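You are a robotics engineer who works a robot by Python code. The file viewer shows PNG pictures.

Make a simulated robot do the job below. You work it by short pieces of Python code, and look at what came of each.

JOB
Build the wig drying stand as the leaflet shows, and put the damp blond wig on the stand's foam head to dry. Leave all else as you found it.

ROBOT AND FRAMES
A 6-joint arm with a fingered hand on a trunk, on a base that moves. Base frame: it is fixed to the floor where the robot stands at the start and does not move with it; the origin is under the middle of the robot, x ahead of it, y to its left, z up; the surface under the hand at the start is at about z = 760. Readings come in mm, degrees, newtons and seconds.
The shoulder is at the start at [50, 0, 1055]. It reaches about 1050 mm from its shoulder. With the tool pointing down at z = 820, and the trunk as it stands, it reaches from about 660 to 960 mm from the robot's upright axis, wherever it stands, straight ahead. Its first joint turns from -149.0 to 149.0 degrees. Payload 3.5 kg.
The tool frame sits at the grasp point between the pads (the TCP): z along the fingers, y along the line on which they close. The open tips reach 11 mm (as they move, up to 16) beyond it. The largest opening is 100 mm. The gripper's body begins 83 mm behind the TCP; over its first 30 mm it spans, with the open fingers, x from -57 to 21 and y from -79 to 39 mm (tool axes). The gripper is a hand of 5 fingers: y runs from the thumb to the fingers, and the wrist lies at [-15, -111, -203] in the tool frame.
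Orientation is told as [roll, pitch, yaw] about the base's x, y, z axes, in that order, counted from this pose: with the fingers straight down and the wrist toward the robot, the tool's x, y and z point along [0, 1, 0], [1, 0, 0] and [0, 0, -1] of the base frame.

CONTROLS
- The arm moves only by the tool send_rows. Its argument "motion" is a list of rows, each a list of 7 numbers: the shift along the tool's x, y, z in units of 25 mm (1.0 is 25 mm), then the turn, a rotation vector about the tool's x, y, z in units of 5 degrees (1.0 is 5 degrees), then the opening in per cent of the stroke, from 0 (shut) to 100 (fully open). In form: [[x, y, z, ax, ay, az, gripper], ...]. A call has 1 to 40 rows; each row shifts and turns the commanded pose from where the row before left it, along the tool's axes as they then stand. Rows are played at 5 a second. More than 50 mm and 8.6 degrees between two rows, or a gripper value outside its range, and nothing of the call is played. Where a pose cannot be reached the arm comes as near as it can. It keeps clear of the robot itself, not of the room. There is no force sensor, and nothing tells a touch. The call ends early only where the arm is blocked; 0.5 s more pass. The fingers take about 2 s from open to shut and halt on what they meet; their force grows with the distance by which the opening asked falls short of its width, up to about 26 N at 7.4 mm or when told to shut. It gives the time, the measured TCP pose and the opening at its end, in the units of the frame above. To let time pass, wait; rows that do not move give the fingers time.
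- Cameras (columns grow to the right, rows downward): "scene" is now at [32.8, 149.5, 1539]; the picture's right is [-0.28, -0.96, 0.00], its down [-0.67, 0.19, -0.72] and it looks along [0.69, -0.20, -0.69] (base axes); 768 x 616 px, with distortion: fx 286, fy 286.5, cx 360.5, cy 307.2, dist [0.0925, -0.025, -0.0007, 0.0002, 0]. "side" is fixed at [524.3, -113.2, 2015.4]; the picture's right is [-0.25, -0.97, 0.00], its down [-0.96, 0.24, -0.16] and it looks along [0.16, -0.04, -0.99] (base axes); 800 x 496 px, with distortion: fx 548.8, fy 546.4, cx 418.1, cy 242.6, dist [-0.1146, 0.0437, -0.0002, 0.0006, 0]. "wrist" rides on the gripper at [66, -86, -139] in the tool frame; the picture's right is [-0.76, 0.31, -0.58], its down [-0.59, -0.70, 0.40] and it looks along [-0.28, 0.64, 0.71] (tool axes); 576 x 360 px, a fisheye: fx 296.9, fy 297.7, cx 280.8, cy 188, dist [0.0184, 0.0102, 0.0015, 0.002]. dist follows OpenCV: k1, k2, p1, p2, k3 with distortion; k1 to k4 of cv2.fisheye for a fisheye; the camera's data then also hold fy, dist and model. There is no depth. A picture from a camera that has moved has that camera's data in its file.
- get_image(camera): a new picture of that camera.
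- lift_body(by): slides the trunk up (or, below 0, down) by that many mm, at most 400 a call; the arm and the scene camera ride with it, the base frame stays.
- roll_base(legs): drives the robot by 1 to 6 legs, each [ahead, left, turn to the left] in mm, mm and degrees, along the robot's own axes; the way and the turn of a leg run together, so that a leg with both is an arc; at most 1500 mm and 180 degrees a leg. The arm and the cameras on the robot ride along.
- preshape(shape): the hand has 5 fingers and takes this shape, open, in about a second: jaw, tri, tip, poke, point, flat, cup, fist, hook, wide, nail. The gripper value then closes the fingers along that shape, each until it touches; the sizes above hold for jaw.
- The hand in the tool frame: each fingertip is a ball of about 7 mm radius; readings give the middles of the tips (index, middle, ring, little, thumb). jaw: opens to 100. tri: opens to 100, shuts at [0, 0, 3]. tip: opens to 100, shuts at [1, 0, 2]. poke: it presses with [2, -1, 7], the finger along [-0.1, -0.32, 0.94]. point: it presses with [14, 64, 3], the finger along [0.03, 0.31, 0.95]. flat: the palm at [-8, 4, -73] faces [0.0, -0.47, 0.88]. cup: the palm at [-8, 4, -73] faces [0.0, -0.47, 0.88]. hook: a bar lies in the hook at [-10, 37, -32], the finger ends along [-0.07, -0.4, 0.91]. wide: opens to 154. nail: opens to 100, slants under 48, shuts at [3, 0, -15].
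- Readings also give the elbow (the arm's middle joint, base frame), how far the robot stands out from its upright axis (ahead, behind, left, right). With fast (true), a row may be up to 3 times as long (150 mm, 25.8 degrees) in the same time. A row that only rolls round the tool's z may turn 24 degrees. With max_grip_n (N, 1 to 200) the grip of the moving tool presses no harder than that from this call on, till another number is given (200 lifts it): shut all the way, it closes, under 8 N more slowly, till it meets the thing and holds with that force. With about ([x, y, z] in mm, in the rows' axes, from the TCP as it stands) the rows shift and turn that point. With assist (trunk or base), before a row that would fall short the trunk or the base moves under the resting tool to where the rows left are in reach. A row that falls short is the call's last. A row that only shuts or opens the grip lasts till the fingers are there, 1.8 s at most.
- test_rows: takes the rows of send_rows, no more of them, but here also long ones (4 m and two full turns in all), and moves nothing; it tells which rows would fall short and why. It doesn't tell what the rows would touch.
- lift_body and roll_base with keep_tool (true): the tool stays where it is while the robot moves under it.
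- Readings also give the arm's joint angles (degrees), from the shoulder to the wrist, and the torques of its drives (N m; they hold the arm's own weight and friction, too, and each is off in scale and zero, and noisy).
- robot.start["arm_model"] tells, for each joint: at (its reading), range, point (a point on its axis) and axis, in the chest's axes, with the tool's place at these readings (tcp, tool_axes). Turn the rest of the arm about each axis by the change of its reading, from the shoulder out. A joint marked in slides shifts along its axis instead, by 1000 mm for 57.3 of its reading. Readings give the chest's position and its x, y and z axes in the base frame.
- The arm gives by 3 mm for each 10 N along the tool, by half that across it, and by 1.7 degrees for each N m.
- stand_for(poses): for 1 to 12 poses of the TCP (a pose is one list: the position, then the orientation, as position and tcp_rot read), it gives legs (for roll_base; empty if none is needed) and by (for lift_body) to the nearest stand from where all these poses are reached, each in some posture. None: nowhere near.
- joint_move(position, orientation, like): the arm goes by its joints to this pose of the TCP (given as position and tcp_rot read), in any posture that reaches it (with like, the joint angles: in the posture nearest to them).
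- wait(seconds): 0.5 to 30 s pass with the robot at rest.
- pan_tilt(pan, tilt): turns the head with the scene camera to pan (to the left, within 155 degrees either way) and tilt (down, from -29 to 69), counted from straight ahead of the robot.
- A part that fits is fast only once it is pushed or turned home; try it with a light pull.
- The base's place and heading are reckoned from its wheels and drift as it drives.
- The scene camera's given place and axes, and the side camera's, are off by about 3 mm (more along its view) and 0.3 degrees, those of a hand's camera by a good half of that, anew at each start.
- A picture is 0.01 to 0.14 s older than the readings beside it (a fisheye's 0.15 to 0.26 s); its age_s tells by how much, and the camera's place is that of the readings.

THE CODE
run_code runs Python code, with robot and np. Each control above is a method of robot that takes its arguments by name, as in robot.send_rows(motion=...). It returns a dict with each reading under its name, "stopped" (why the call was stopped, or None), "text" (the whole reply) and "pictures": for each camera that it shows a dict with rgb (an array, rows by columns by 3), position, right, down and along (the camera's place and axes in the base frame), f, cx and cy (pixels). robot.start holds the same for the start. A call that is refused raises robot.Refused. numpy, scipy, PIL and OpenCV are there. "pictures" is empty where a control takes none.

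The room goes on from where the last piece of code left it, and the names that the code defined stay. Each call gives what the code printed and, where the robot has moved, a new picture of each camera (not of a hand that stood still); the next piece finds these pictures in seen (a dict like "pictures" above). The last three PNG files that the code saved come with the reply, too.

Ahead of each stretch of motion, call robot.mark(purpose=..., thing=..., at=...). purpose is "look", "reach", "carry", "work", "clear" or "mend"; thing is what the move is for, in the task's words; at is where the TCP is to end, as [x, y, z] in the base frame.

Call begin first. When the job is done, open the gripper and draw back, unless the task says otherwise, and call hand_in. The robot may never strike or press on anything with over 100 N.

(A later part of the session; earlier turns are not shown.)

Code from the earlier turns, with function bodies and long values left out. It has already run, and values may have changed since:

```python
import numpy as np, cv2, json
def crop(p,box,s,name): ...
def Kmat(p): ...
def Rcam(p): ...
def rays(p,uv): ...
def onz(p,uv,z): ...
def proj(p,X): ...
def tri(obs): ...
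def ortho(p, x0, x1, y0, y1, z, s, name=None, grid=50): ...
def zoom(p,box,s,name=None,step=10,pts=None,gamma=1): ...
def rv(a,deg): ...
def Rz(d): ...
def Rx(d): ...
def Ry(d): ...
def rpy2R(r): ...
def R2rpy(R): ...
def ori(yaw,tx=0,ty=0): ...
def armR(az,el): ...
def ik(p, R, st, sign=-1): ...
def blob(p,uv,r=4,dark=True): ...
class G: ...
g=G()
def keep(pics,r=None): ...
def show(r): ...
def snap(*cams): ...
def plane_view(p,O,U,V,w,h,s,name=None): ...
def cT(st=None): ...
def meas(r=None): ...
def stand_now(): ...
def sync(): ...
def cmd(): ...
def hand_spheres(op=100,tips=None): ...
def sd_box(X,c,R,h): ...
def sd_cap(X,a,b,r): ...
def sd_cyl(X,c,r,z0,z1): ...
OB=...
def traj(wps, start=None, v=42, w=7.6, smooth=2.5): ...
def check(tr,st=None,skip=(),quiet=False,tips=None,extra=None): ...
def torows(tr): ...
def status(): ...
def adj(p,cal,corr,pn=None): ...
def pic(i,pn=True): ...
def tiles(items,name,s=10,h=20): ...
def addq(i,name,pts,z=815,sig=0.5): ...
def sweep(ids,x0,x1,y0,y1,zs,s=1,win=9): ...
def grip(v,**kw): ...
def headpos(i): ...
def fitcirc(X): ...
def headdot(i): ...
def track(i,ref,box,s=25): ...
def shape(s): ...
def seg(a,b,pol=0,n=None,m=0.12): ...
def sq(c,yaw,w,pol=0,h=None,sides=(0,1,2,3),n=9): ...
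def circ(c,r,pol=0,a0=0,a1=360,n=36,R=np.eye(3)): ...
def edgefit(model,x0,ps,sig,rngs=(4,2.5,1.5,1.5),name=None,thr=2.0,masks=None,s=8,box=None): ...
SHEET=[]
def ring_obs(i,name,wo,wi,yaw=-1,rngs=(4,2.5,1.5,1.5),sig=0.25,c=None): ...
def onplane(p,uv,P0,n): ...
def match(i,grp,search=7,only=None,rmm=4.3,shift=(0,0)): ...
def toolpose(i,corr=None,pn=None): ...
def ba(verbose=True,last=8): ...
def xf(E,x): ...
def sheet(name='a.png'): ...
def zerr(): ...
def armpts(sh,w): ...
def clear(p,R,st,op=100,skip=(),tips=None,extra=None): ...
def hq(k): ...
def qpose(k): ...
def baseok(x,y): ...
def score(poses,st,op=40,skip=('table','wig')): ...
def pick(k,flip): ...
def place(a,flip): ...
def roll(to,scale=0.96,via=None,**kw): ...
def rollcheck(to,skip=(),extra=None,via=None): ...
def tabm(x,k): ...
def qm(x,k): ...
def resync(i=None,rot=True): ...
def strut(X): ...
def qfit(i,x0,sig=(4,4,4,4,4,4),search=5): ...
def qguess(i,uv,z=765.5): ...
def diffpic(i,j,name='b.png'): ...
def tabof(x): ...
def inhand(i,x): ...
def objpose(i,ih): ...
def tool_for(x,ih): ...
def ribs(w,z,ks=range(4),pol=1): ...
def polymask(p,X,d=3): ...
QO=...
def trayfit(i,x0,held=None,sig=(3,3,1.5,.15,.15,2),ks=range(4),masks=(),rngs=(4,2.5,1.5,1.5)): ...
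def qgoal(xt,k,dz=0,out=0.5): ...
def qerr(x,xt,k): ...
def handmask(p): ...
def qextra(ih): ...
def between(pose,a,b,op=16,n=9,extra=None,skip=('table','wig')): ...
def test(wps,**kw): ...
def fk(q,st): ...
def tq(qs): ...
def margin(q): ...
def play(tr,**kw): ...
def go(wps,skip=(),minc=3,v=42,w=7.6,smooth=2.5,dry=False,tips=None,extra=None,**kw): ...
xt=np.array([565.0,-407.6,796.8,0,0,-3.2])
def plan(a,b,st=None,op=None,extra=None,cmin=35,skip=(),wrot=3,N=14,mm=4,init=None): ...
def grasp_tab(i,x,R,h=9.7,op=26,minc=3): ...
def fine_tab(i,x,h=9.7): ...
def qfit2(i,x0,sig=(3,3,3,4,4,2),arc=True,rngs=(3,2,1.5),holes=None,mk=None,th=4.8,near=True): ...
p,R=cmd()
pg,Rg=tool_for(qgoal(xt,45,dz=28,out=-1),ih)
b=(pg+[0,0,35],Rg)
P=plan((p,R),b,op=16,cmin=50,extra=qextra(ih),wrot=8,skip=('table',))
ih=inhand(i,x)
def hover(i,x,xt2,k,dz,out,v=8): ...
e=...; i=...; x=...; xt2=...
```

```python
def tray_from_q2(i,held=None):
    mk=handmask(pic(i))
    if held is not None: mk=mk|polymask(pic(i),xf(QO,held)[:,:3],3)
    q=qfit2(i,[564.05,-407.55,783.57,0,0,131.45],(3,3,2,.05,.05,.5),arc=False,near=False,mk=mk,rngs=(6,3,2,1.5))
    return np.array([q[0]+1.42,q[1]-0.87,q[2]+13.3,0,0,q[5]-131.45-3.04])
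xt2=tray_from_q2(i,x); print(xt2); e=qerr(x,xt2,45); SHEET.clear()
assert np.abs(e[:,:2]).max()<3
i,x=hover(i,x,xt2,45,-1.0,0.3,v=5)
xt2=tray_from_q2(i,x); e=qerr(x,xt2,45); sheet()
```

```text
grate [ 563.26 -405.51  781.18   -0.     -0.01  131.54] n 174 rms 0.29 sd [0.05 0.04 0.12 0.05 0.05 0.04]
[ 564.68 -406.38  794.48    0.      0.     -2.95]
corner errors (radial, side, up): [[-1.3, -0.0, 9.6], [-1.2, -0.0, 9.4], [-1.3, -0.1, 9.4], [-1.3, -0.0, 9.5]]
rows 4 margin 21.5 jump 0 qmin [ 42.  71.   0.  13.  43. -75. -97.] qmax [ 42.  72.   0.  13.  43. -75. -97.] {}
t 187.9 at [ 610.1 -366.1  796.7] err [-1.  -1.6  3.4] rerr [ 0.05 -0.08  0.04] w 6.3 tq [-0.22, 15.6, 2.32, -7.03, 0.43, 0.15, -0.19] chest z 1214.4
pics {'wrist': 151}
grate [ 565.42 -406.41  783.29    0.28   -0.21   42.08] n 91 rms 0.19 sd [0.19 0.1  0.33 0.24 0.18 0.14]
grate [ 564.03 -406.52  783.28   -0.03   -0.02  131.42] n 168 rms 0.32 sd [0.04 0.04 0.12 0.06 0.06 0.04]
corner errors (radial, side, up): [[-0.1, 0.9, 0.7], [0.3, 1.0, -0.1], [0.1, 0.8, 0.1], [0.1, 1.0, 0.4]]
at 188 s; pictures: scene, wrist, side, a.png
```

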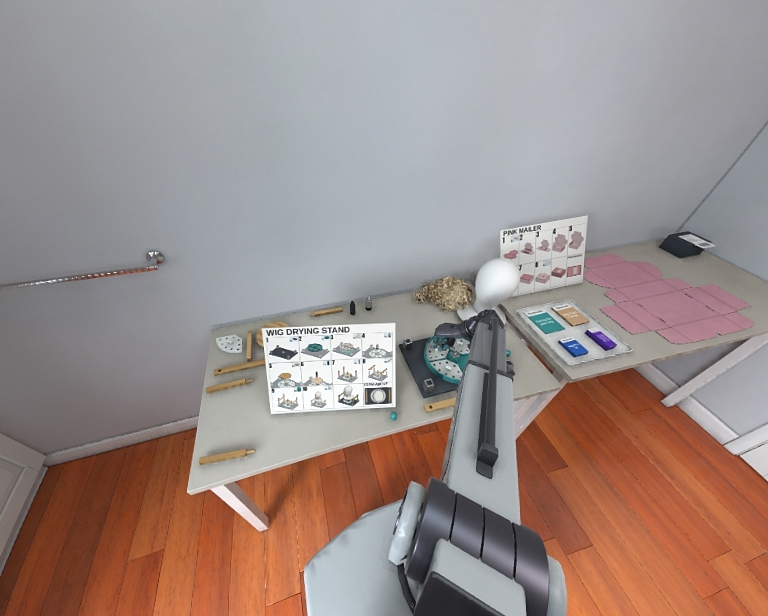

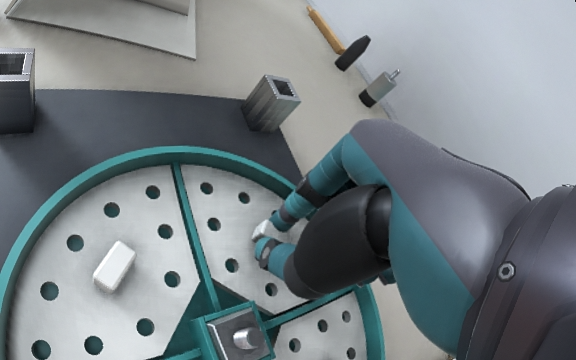

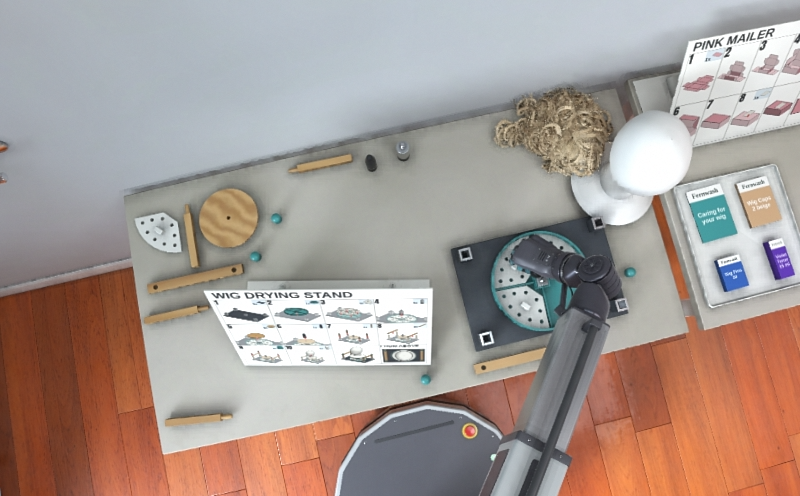

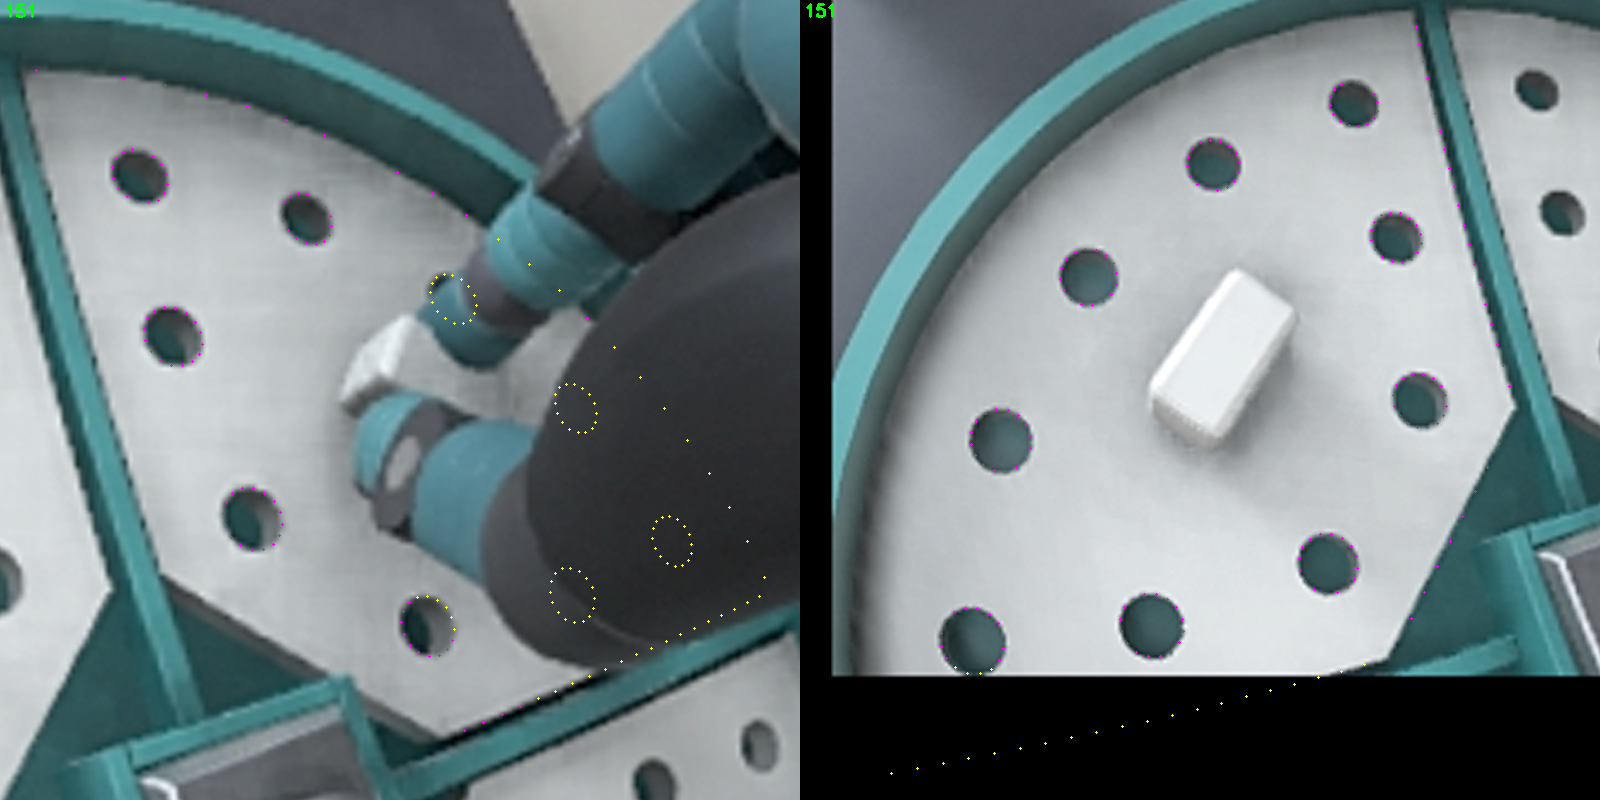

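```python
x3=np.r_[qpose('q3')[0],0,0,qpose('q3')[1]]; t3=tabof(x3)+[0,0,13]; print(x3,t3)
def search(poses,xs,ys,op=26,skip=('table','tray','wig'),z=1213,h=-0.5,mm=4,cc=25):
    res=[]
    for X in xs:
        row=''
        for Y in ys:
            m,c=score(poses,[X,Y,h,z],op,skip) if baseok(X,Y)>0 else (-99,0)
            row+=' %3d/%3d'%(m,min(c,99)) if m>=1 else '    .   '
            if m>=mm and c>=cc: res.append((X,Y,m,c))
        print('%5d'%X,row)
    print('     ',''.join(' %7d'%Y for Y in ys)); return res
for tx,ty in ((-5,3),(-5,-15)):
    R3=ori(x3[5]-180,tx,ty); print('pick',tx,ty)
    search([(t3,R3),(t3+[0,0,70],R3)],range(200,-41,-40),range(450,-101,-50))
    Rk=Rz(xt[5]-135-x3[5])@R3; tk=tabof(qgoal(xt,-135))+[0,0,13]; print('place')
    search([(tk,Rk),(tk+[0,0,60],Rk)],range(120,-121,-40),range(200,-451,-50))
```

```text
[945.05 373.66 765.5    0.     0.   133.08] [900.17 421.65 778.5 ]
pick -5 3
  200     .       .       .       .       .     30/ 87  31/ 87  31/ 84  21/ 70  11/ 57    .       .   
  160     .       .       .       .     31/ 87  31/ 87  29/ 87  21/ 87  12/ 76   2/ 64    .       .   
  120     .       .       .     31/ 87  32/ 87  26/ 87  18/ 87  10/ 87   1/ 82    .       .       .   
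   80   31/ 87  32/ 87  29/ 87  25/ 87  20/ 87  14/ 87   7/ 87    .       .       .       .       .   
   40   21/ 87  20/ 87  17/ 87  13/ 87   8/ 87   3/ 87    .       .       .       .       .       .   
    0    9/ 87   7/ 87   4/ 87   1/ 87    .       .       .       .       .       .       .       .   
  -40     .       .       .       .       .       .       .       .       .       .       .       .   
           450     400     350     300     250     200     150     100      50       0     -50    -100
place
  120     .      8/ 51  16/ 51  17/ 51  18/ 51  19/ 51  21/ 51  11/ 51    .       .       .       .       .       .   
   80     .      3/ 51  15/ 51  16/ 51  17/ 51  18/ 51  20/ 51  18/ 51   6/ 51    .       .       .       .       .   
   40     .       .     12/ 51  15/ 51  16/ 51  17/ 51  18/ 51  20/ 51  14/ 51   3/ 51    .       .       .       .   
    0     .       .      5/ 51  14/ 51  15/ 51  16/ 51  17/ 51  19/ 51  20/ 51  13/ 51   4/ 51    .       .       .   
  -40     .       .       .     12/ 51  14/ 51  15/ 51  16/ 51  17/ 51  18/ 51  19/ 51  14/ 51   7/ 51   1/ 51    .   
  -80     .       .       .      4/ 51  14/ 51  14/ 51  15/ 51  16/ 51  17/ 51  19/ 51  21/ 51  18/ 51  13/ 51   8/ 51
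 -120     .       .       .       .      8/ 51  14/ 51  14/ 51  15/ 51  16/ 51  19/ 51  21/ 51  23/ 51  25/ 51  21/ 51
           200     150     100      50       0     -50    -100    -150    -200    -250    -300    -350    -400    -450
pick -5 -15
  200     .       .       .       .       .     28/ 75  20/ 75  11/ 75   1/ 75    .       .       .   
  160     .       .       .       .     24/ 75  17/ 75   9/ 75   1/ 75    .       .       .       .   
  120     .       .       .     19/ 75  13/ 75   6/ 75    .       .       .       .       .       .   
   80   18/ 75  15/ 75  11/ 75   7/ 75   1/ 75    .       .       .       .       .       .       .   
   40    5/ 75   3/ 75    .       .       .       .       .       .       .       .       .       .   
    0     .       .       .       .       .       .       .       .       .       .       .       .   
  -40     .       .       .       .       .       .       .       .       .       .       .       .   
           450     400     350     300     250     200     150     100      50       0     -50    -100
place
  120   11/ 58  26/ 58  32/ 58  31/ 58  29/ 58  19/ 58   5/ 58    .       .       .       .       .       .       .   
   80    7/ 58  22/ 58  33/ 58  31/ 58  30/ 58  25/ 58  11/ 58    .       .       .       .       .       .       .   
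   40    2/ 58  17/ 58  31/ 58  32/ 58  31/ 58  29/ 58  18/ 58   6/ 58    .       .       .       .       .       .   
    0     .     11/ 58  25/ 58  32/ 58  31/ 58  30/ 58  26/ 58  14/ 58   3/ 58    .       .       .       .       .   
  -40     .      5/ 58  18/ 58  32/ 58  32/ 58  31/ 58  29/ 58  23/ 58  13/ 58   4/ 58    .       .       .       .   
  -80     .       .     11/ 58  24/ 58  33/ 58  32/ 58  30/ 58  29/ 58  23/ 58  14/ 58   7/ 58   1/ 58    .       .   
 -120     .       .      4/ 58  16/ 58  28/ 58  32/ 58  31/ 58  30/ 58  29/ 58  25/ 58  18/ 58  12/ 58   8/ 58   5/ 58
           200     150     100      50       0     -50    -100    -150    -200    -250    -300    -350    -400    -450
at 188 s; pictures: none, as the robot has not moved
```

```python
p,R=cmd()
robot.mark(purpose='clear',thing='third quarter grate',at=[float(v) for v in p+[-20,0,110]])
grip(28)
go([(p+[0,0,40],R,28,20),(p+[-20,0,110],Rz(-30)@R,26)],skip=('tray',))
assert rollcheck((132,110))>25
robot.mark(purpose='reach',thing='fourth quarter grate',at=[float(v) for v in t3])
roll((132,110),scale=0.98); o=snap()
```

```text
t 190.7 at [ 611.3 -365.6  798.1] err [ 0.2 -1.1  4.8] rerr [-0.15  0.28 -0.05] w 29.5 tq [-0.97, 12.05, 2.36, -4.69, 0.22, 0.42, -0.27] chest z 1213.4
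  tips [[0.5, 21.7, 4.3], [-9.8, -11.9, -33.4], [-24.0, -16.6, -41.2], [-34.0, -15.9, -48.7], [0.4, -23.4, 4.5]]
rows 9 margin 17.0 jump 6 qmin [ 42.  72.   0.   7.  40. -76. -97.] qmax [ 43.  79.   0.  13.  43. -61. -69.] {'table': 25, 'sockets': 68}
t 192.9 at [ 591.8 -364.7  903.8] err [ 0.7 -0.2  0.5] rerr [0.17 0.05 0.05] w 24.8 tq [-0.66, 16.44, 2.39, -5.66, 0.89, 0.16, -0.12] chest z 1213.0
roll clear {'leaflet': 24, 'struts': 81, 'tray': 84, 'sockets': 76}
Traceback (most recent call last):
  File "code98", line 5, in <module>
    assert rollcheck((132,110))>25
           ^^^^^^^^^^^^^^^^^^^^^^^
AssertionError
at 193 s; pictures: scene, wrist, side
```

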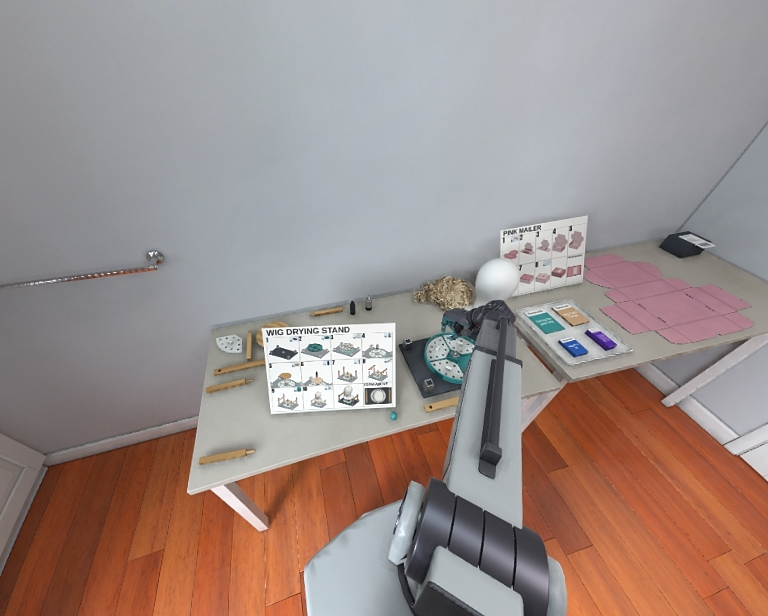

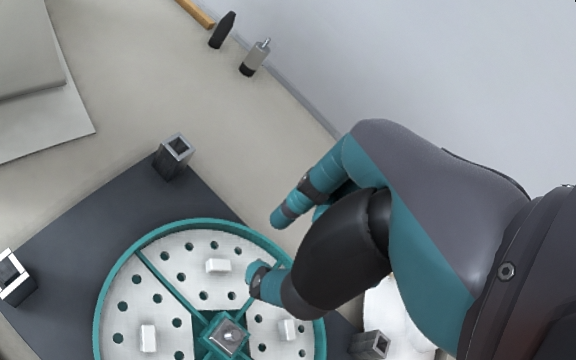

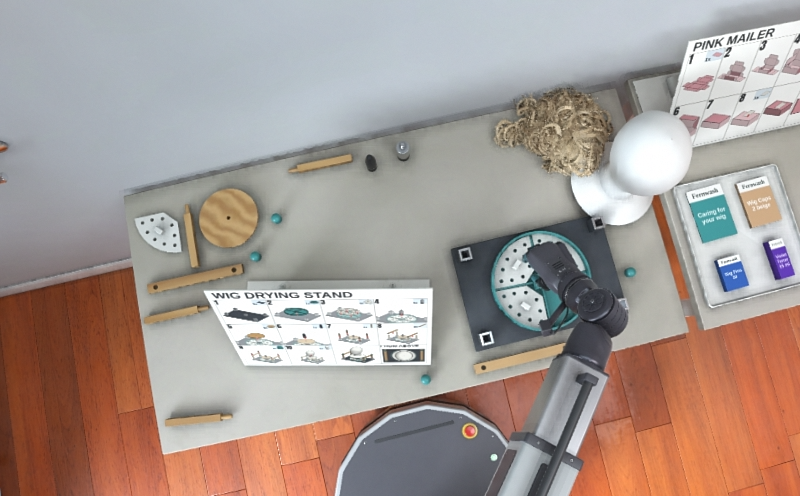

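```python
st=stand_now(); d=np.array([132-st[0],110-st[1],0]); R3=ori(x3[5]-180,-5,3)
for dz,dy in ((120,0),(160,0),(200,0),(160,30),(200,30)):
    pb=t3+[0,dy,dz]-d; print(dz,dy,pb.round(),np.round(score([(pb,R3)],st,26)),np.round(score([(pb+d,R3)],[132,110,st[2],st[3]],26)))
```

```text
120 0 [762. 291. 898.] [26. 25.] [26. 88.]
160 0 [762. 291. 938.] [27. 16.] [27. 88.]
200 0 [762. 291. 978.] [29. 27.] [29. 88.]
160 30 [762. 321. 938.] [22. 39.] [22. 88.]
200 30 [762. 321. 978.] [23. 41.] [23. 88.]
at 193 s; pictures: none, as the robot has not moved
```

```python
pb=t3+[0,10,270]-d; p,R=cmd()
P=plan((p,R),(pb,R3),op=26,cmin=55)
robot.mark(purpose='reach',thing='fourth quarter grate',at=[float(v) for v in t3])
go([(*q,26) for q in P],minc=35)
assert rollcheck((132,110))>35
roll((132,110),scale=0.98); o=snap()
```

```text
plan cost 0.3 viol 0.0 [ 57. -19.  16.   2.   1.   2.   8.  -3.   4.   3.  13.   1.   1.   3.  -0.]
rows 20 margin 27.0 jump 10 qmin [-33.  79.   0.   7. -41. -83. -67.] qmax [ 41.  92.   0.  14.  39. -60.  83.] {'leaflet': 50}
t 197.7 at [ 763.6  299.1 1048.4] err [ 2.  -1.4 -0.1] rerr [-0.21 -0.06  0.06] w 24.8 tq [-0.32, 20.46, 2.34, 0.06, -0.63, 0.27, -0.11] chest z 1213.5
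roll clear {'wall': 82, 'leaflet': 76}
stand 4 [ 134.7  109.3   -0.  1212.6] None
t 199.6 at [ 903.2  428.  1047.7] err [0. 0. 0.] rerr [0. 0. 0.] w 24.8 tq [-0.33, 20.84, 2.35, 0.41, -0.71, 0.17, -0.1] chest z 1212.6
pics {'wrist': 152, 'side': 153, 'scene': 154}
at 200 s; pictures: scene, wrist, side
```

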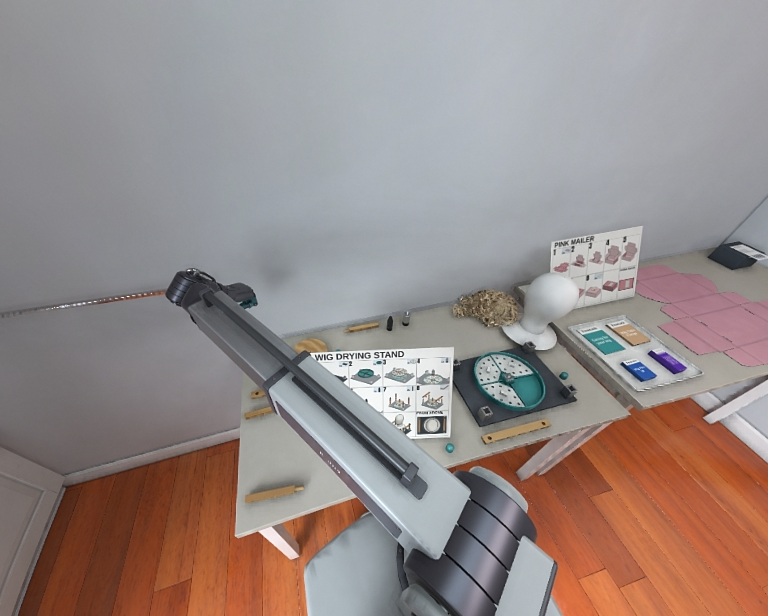

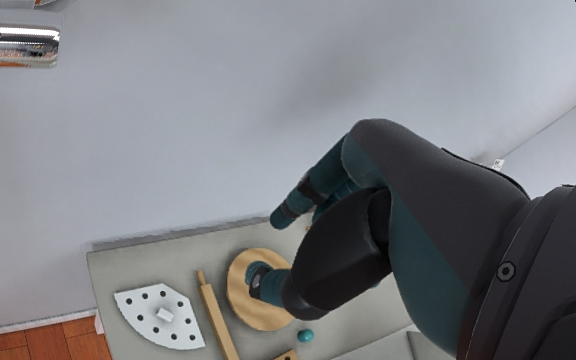

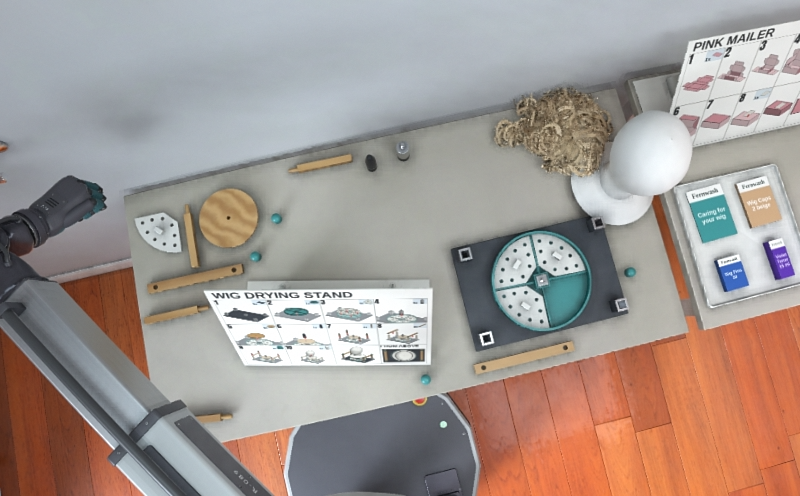

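```python
match(152,'q3',search=10); match(152,'r2',search=8,only=[0,1]); match(154,'r1',search=5); 
for n in ('FL','FR'):
    try: ring_obs(154,n,26.5,17)
    except Exception as e: print(e)
SHEET.clear(); ba(last=2)
X,e=tri([(pic(152),(57,47)),(pic(133),(157,268)),(pic(153),(7,178))]); print(X,e)
X2,e=tri([(pic(152),(57,47)),(pic(133),(157,268))]); print(X2,e)
tiles([(152,np.array([50,40])),(133,np.array([150,264])),(153,np.array([10,165]))],'a.png',s=6,h=40)
```

```text
match 152 q3 9 of 9 [ 8.2 -5.5  0.5]
match 152 r2 0 of 2 [ 0.7 -4.   0.5]
match 154 r1 2 of 2 [ 1.5 -1.5 -0.5]
FL 154 [ 475.5  -247.24   -0.12   27.96   15.71] n 72 rms 0.11
FR 154 [ 471.75 -558.35   -0.12   27.47   15.92] n 53 rms 0.17
wrist cal [-0.02 -0.19  0.22  1.21  1.7  -2.38] stand 4 [ 0.05 -0.65 -0.53]
 sd wrist [0.07 0.07 0.07 0.69 0.63 0.95] side [-0.04  0.02  0.07 -0.98  2.19  3.  ]
 pic 152 wrist 9 rms 0.16 pn [-0.02  0.02  0.02 -0.13 -0.14  0.1 ] []
 pic 154 scene 4 rms 0.14 pn [ 0.06 -0.03  0.    0.13  0.14 -0.05] []
 touch HB [0.62 0.53 0.78]
[ 960.07  534.38 1119.57] [1.13 1.28 0.83]
[ 957.97  534.29 1121.22] [1.03 1.03]
at 200 s; pictures: a.png
```

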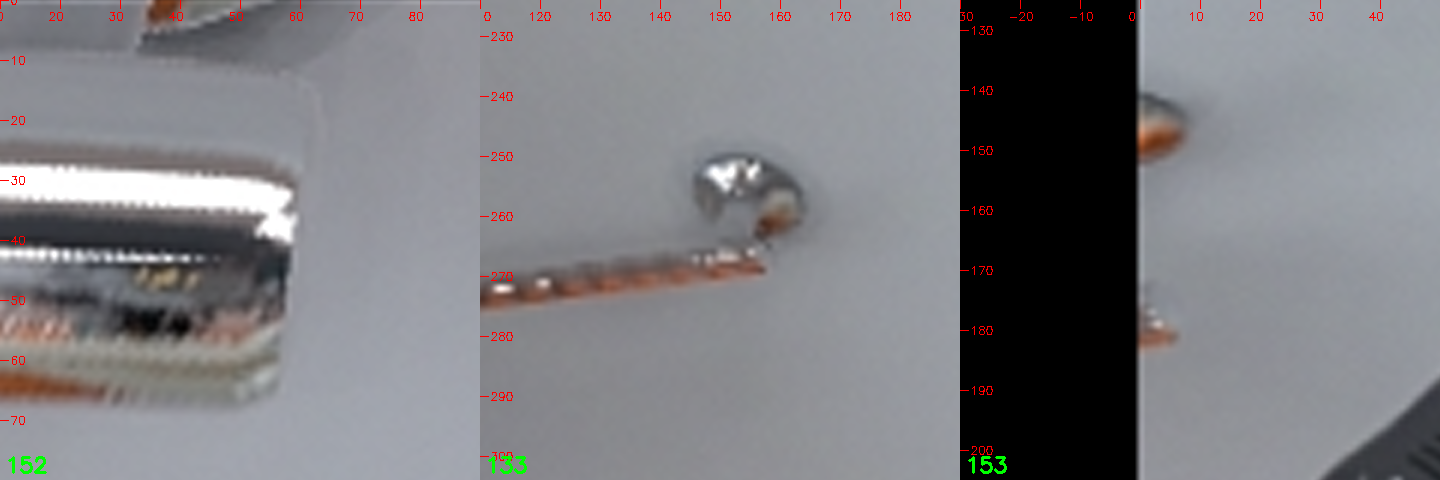

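```python
OB['towel']=lambda X:np.minimum(sd_cap(X,(960,540,1120),(972,1200,1120),13),sd_cap(X,(960,550,1120),(1020,550,1120),27))
resync(152); x3=np.r_[qpose('q3')[0],0,0,qpose('q3')[1]]; t3=tabof(x3)+[0,0,13]; R3=ori(x3[5]-180,-3,3)
p,R=cmd(); go([(p+[-12,-8,-80],R3,26),(t3+[0,0,35],R3,26)],skip=('table',),minc=20)
i=snap('wrist')['wrist']; x=qfit2(i,x3,(4,4,3,.2,.2,2),rngs=(8,5,3,1.5)); sheet()
```

```text
rows 9 margin 18.3 jump 3 qmin [-33.  74.   0.  14. -42. -82.  83.] qmax [-32.  92.   0.  16. -40. -69.  94.] {'towel': 41}
t 202.2 at [899.9 424.7 814.8] err [-0.3  3.   1.3] rerr [-0.01 -0.14 -0.09] w 24.8 tq [-0.5, 21.17, 2.29, -8.17, -0.64, 0.0, -0.08] chest z 1212.2
pics {'wrist': 155}
grate [944.31 372.78 766.28  -0.25  -0.15 133.01] n 158 rms 0.33 sd [0.08 0.15 0.22 0.19 0.16 0.09]
at 202 s; pictures: scene, wrist, side, a.png
```

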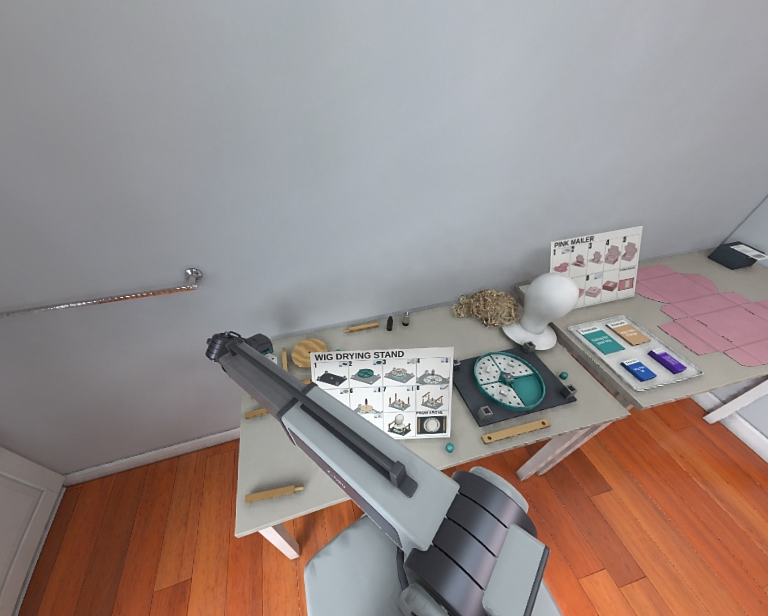

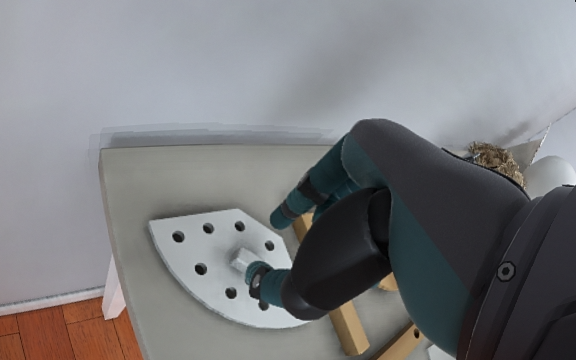

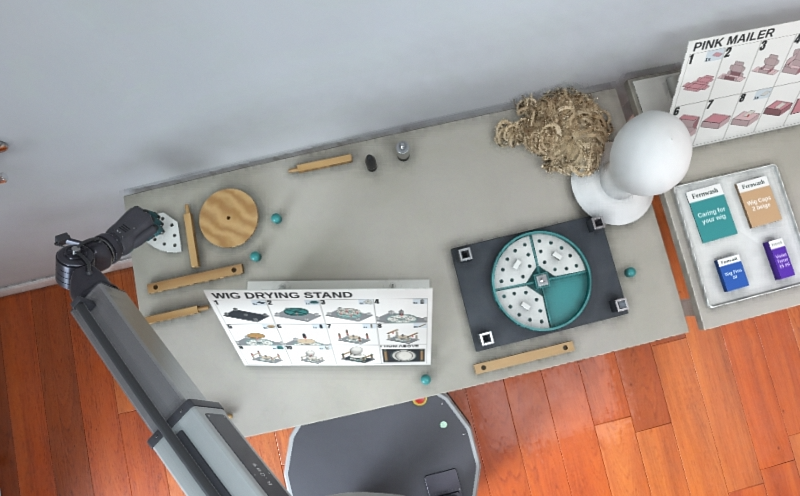

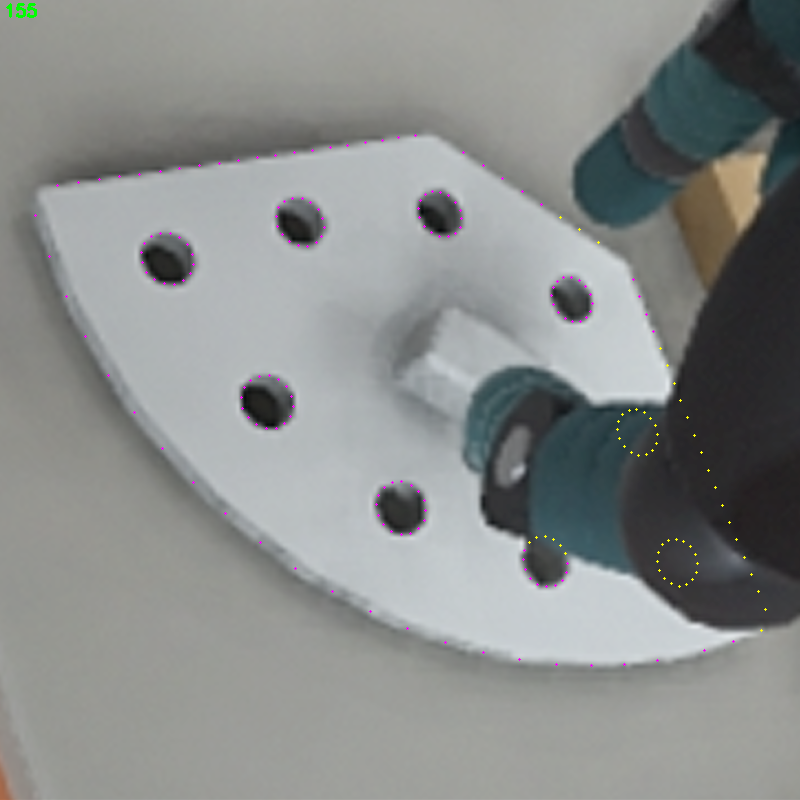

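```python
resync(i); R3=ori(x[5]-180,-3,3); o=np.array([0.5,1.5,3.3]); h=10.2; pt=tabof(x)+[0,0,h]-R3@o
go([(pt+[0,0,16],R3,26,14),(pt,None,None,7)],skip=('table',)); i=snap('wrist')['wrist']
x=qfit2(i,x,(3,3,1.5,.2,.2,2),rngs=(6,3,2,1.5)); p,Rr=toolpose(i); rel=Rr.T@(tabof(x)+[0,0,h]-p)-o; print('off by',rel)
if np.abs(rel).max()<2.6 and g.fit['rms']<0.45:
    grip(0); i=snap('wrist')['wrist']; x=qfit2(i,x,(3,3,1.5,2,2,3),rngs=(6,3,2,1.5)); ih=inhand(i,x); print(ih[0])
sheet()
```

```text
rows 7 margin 15.6 jump 1 qmin [-33.  72.   0.  16. -43. -69.  94.] qmax [-33.  74.   0.  16. -42. -67.  96.] {}
t 204.0 at [898.1 420.8 779.7] err [ 0.2 -0.8 -0.1] rerr [-0.01 -0.14 -0.13] w 24.8 tq [-0.3, 20.44, 2.22, -8.77, -0.64, 0.02, -0.08] chest z 1212.2
pics {'wrist': 156}
grate [943.35 372.53 765.57  -0.48  -0.2  133.2 ] n 119 rms 0.36 sd [0.09 0.17 0.2  0.17 0.16 0.11]
off by [-0.72 -1.25  0.41]
t 206.3 at [898.3 420.5 779.9] err [ 0.4 -1.1  0.1] rerr [-0.01 -0.14 -0.13] w 10.4 tq [-0.6, 20.72, 2.33, -9.37, -0.62, -0.06, -0.08] chest z 1212.2
  tips [[1.7, 14.7, 2.9], [-9.3, -12.7, -35.0], [-23.4, -18.8, -45.9], [-31.8, -17.6, -56.8], [-0.7, -4.7, 1.4]]
pics {'wrist': 157}
grate [949.42 371.83 765.33  -0.5   -0.93 136.42] n 129 rms 0.38 sd [0.09 0.17 0.22 0.19 0.18 0.1 ]
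[ 3.4  69.55 18.57]
at 206 s; pictures: scene, wrist, side, a.png
```

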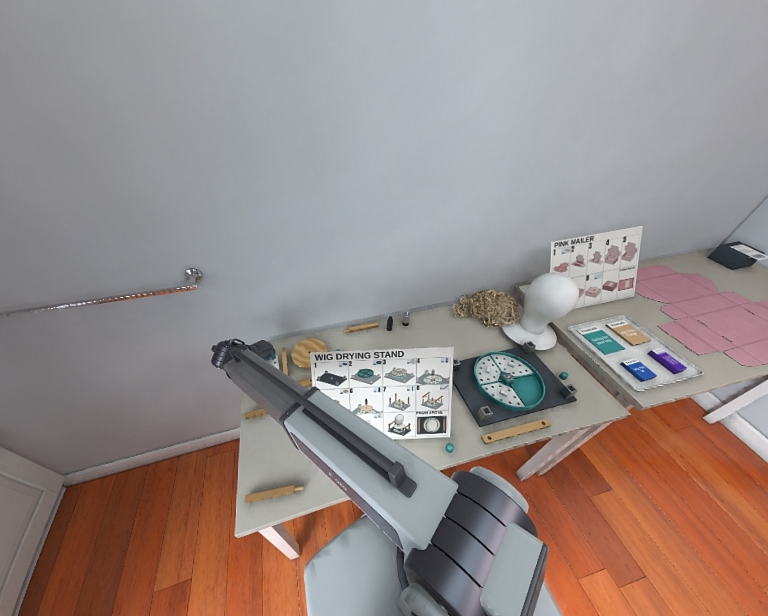

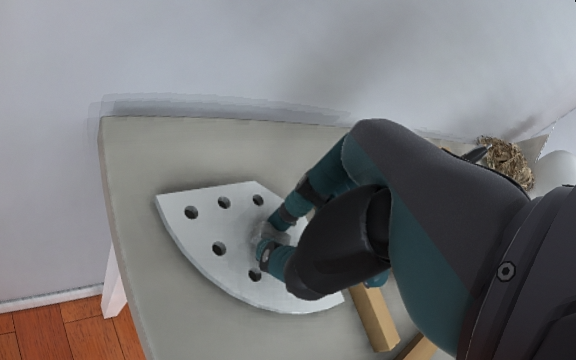

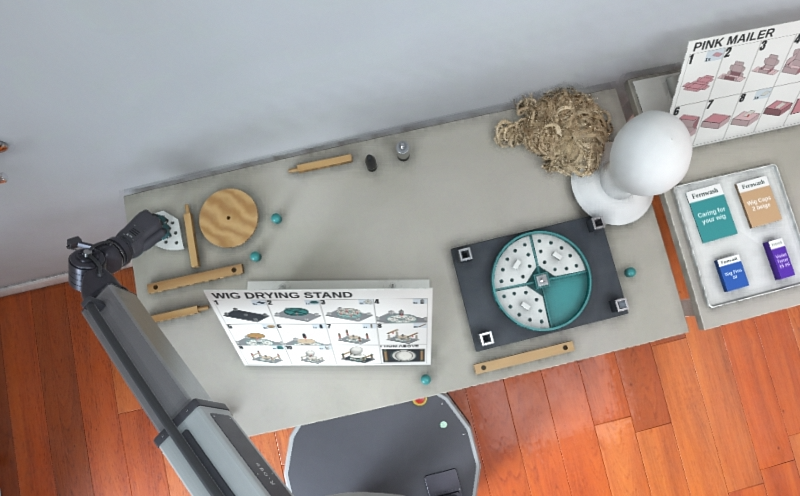

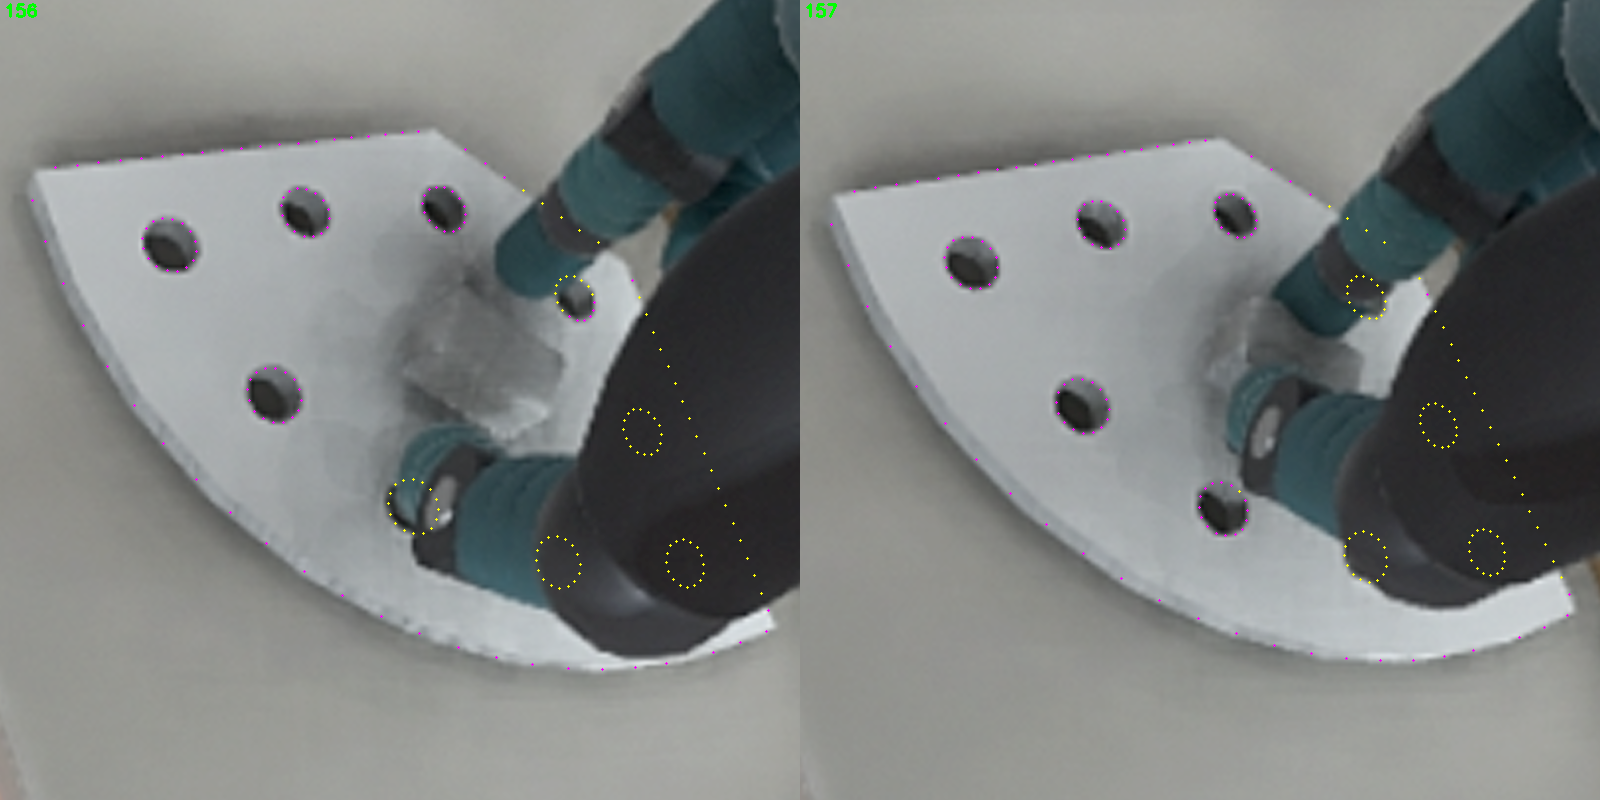

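```python
resync(i); p,R=cmd(); pg,Rg=tool_for(qgoal(xt,-135,dz=32,out=-1),ih)
a=(p+[0,0,45],R); b=(pg+[0,0,35],Rg); P=plan(a,b,op=16,cmin=55,extra=qextra(ih),wrot=8,skip=('table',)); print(np.round([q[0] for q in P]))
robot.mark(purpose='carry',thing='fourth quarter grate',at=[float(v) for v in pg])
tr=go([(p+[0,0,15],R,0,10),(*a,0,25)]+[(*q,0) for q in P]+[(pg,Rg,0,20)],skip=('table',),extra=qextra(ih),minc=2,dry=True)
```

```text
plan cost 1.6 viol 0.0 [ 48. -55. 138.   4.  15.  -1.  -3.  17.   6.   0.   3. -16.  -0.   0.   4.]
[[ 882.  367.  860.]
 [ 866.  309.  892.]
 [ 850.  244.  919.]
 [ 833.  172.  941.]
 [ 814.   94.  957.]
 [ 793.   17.  968.]
 [ 769.  -56.  974.]
 [ 742. -120.  977.]
 [ 712. -176.  977.]
 [ 679. -223.  972.]
 [ 646. -266.  961.]
 [ 612. -309.  945.]
 [ 578. -354.  922.]
 [ 545. -403.  894.]
 [ 513. -454.  864.]]
rows 32 margin 3.5 jump 11 qmin [ -33.   72.    0.    1.  -43.  -92. -111.] qmax [ 69.  86.   0.  16.  41. -47.  96.] {'wall': 67, 'leaflet': 51, 'tray': 10, 'sockets': 55}
at 206 s; pictures: none, as the robot has not moved
```

```python
t=robot.test_rows(motion=torows(tr))['text']; print(t[:150]); assert 'every row' in t
play(tr)
i=snap('wrist','side')['wrist']; x=qfit2(i,objpose(i,ih),(2,2,2,3,3,3),rngs=(7,4,2,1.5),near=False); ih=inhand(i,x); print(ih[0])
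xt2=tray_from_q2(i,x); print(xt2); qerr(x,xt2,-135); sheet()
```

```text
every row is in reach
fingertips at the last pose, as now bent (base frame): [[531.0, -440.0, 827.0], [516.0, -467.0, 864.0], [519.0, -484.0, 873.0], 
t 213.8 at [ 516.2 -457.   828.9] err [ 3.3 -3.  -0. ] rerr [-0.11  0.37  0.2 ] w 10.2 tq [-0.57, 19.96, 2.32, -7.54, 0.94, -0.54, -0.08] chest z 1213.9
pics {'wrist': 158, 'side': 159}
grate [ 571.66 -410.44  813.63    0.08   -0.98 -140.32] n 105 rms 0.32 sd [0.19 0.13 0.22 0.2  0.19 0.11]
[ 1.04 71.23 19.98]
grate [ 564.87 -408.75  782.61   -0.01    0.    131.36] n 147 rms 0.26 sd [0.17 0.16 0.24 0.05 0.05 0.08]
[ 566.29 -409.62  795.91    0.      0.     -3.13]
corner errors (radial, side, up): [[-1.2, 1.2, 32.4], [-6.8, 1.3, 32.2], [-4.0, 3.2, 31.5], [-4.0, 0.1, 32.8]]
at 214 s; pictures: scene, wrist, side, a.png
```

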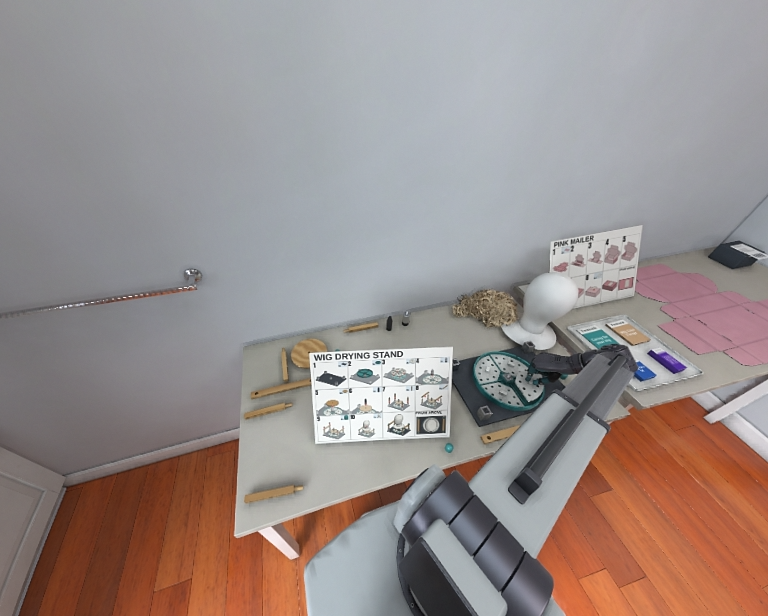

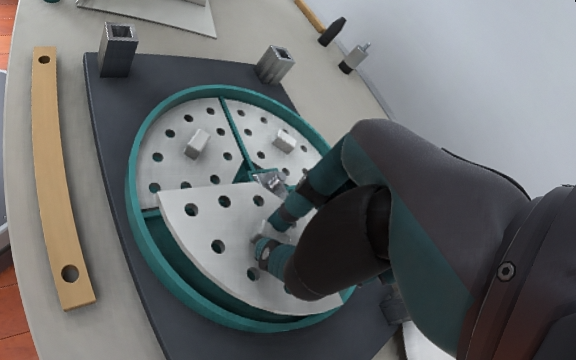

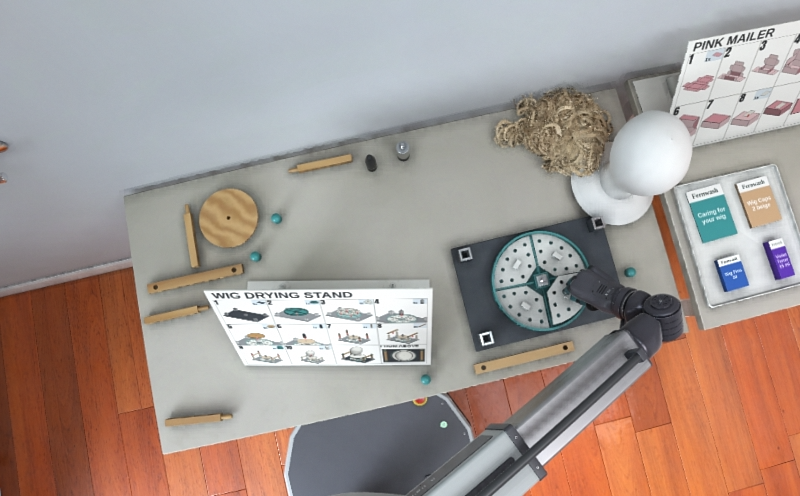

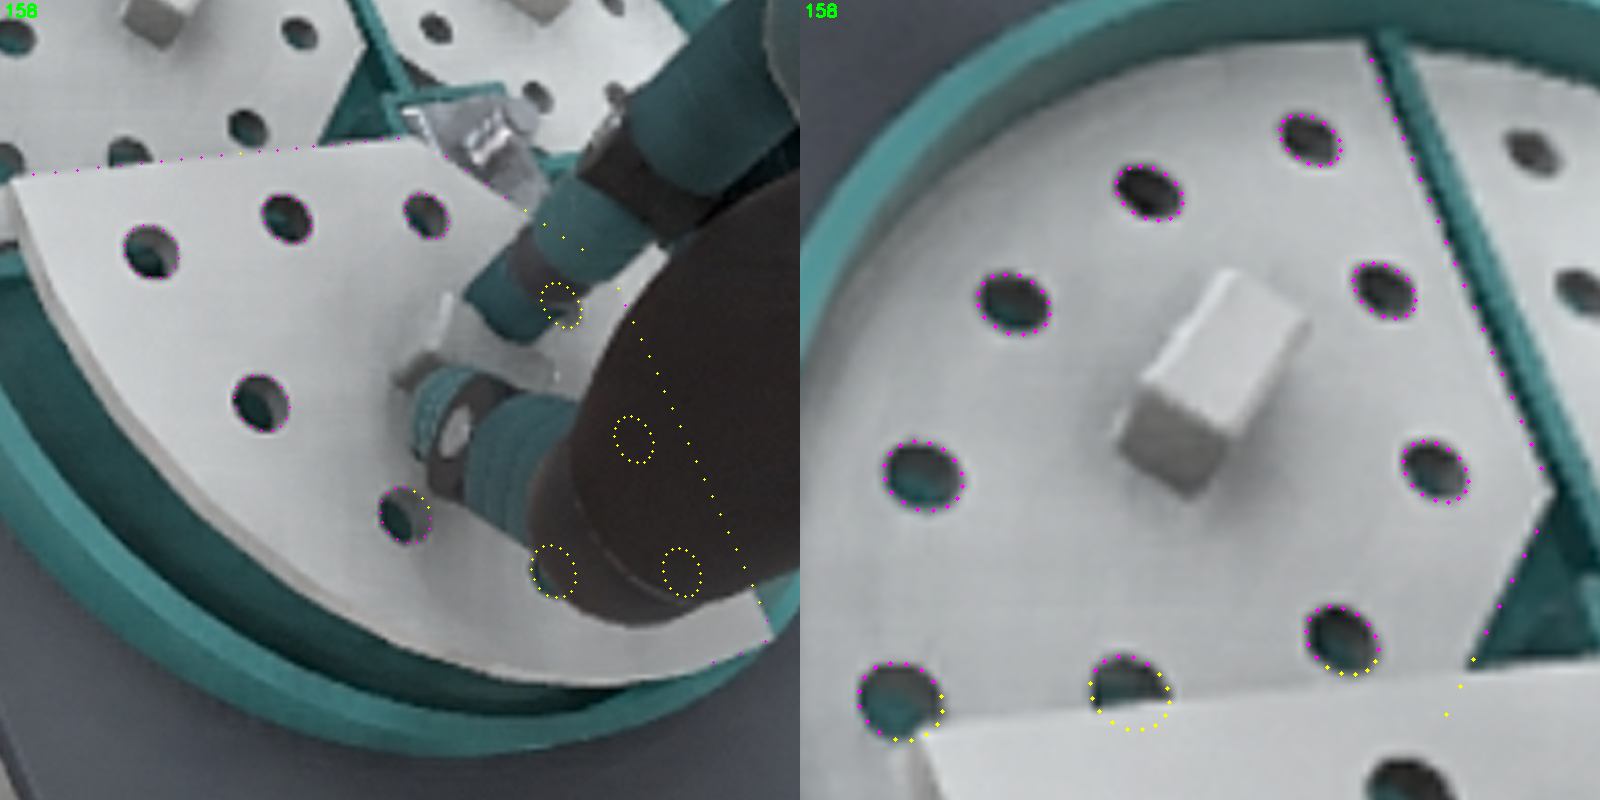

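```python
i,x=hover(i,x,xt2,-135,9.5,-0.9)
xt2=tray_from_q2(i,x); e=qerr(x,xt2,-135); xt3=trayfit(i,xt2,held=x,masks=[qgoal(xt2,k) for k in(-45,45,135)],sig=(2,2,1,.01,.01,.2),rngs=(3,2,1.5)); qerr(x,xt3,-135)
if np.abs(e[:,:2]).max()<2.8 and e[:,2].max()<12.5:
    SHEET.clear(); i,x=hover(i,x,(xt2+xt3)/2,-135,-1.0,0.3,v=5)
    xt2=tray_from_q2(i,x); e=qerr(x,xt2,-135)
sheet()
```

```text
rows 5 margin 20.1 jump 1 qmin [  69.   73.    0.   14.   38.  -92. -114.] qmax [  69.   75.    0.   15.   38.  -92. -112.] {'sockets': 53}
t 215.1 at [ 514.2 -456.9  807. ] err [1.  1.  0.9] rerr [ 0.14 -0.18 -0.09] w 7.9 tq [-0.63, 19.8, 2.33, -8.92, 0.92, -0.49, -0.07] chest z 1213.9
pics {'wrist': 160}
grate [ 567.56 -408.47  794.41   -0.04    0.51 -139.24] n 104 rms 0.26 sd [0.17 0.16 0.23 0.23 0.19 0.12]
grate [ 564.13 -409.21  782.57   -0.08   -0.01  131.4 ] n 171 rms 0.28 sd [0.19 0.19 0.26 0.1  0.05 0.07]
corner errors (radial, side, up): [[-1.6, -1.4, 11.1], [-4.6, -1.4, 11.2], [-3.1, -0.4, 11.6], [-3.1, -2.0, 10.9]]
tray [ 565.64 -410.32  795.9     0.      0.     -3.09] n 63 rms 0.36 sd [0.12 0.07 0.1  0.01 0.01 0.2 ]
corner errors (radial, side, up): [[-1.7, -1.7, 11.1], [-4.6, -1.6, 11.2], [-3.2, -0.6, 11.6], [-3.2, -2.2, 10.9]]
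at 215 s; pictures: scene, wrist, side, a.png
```

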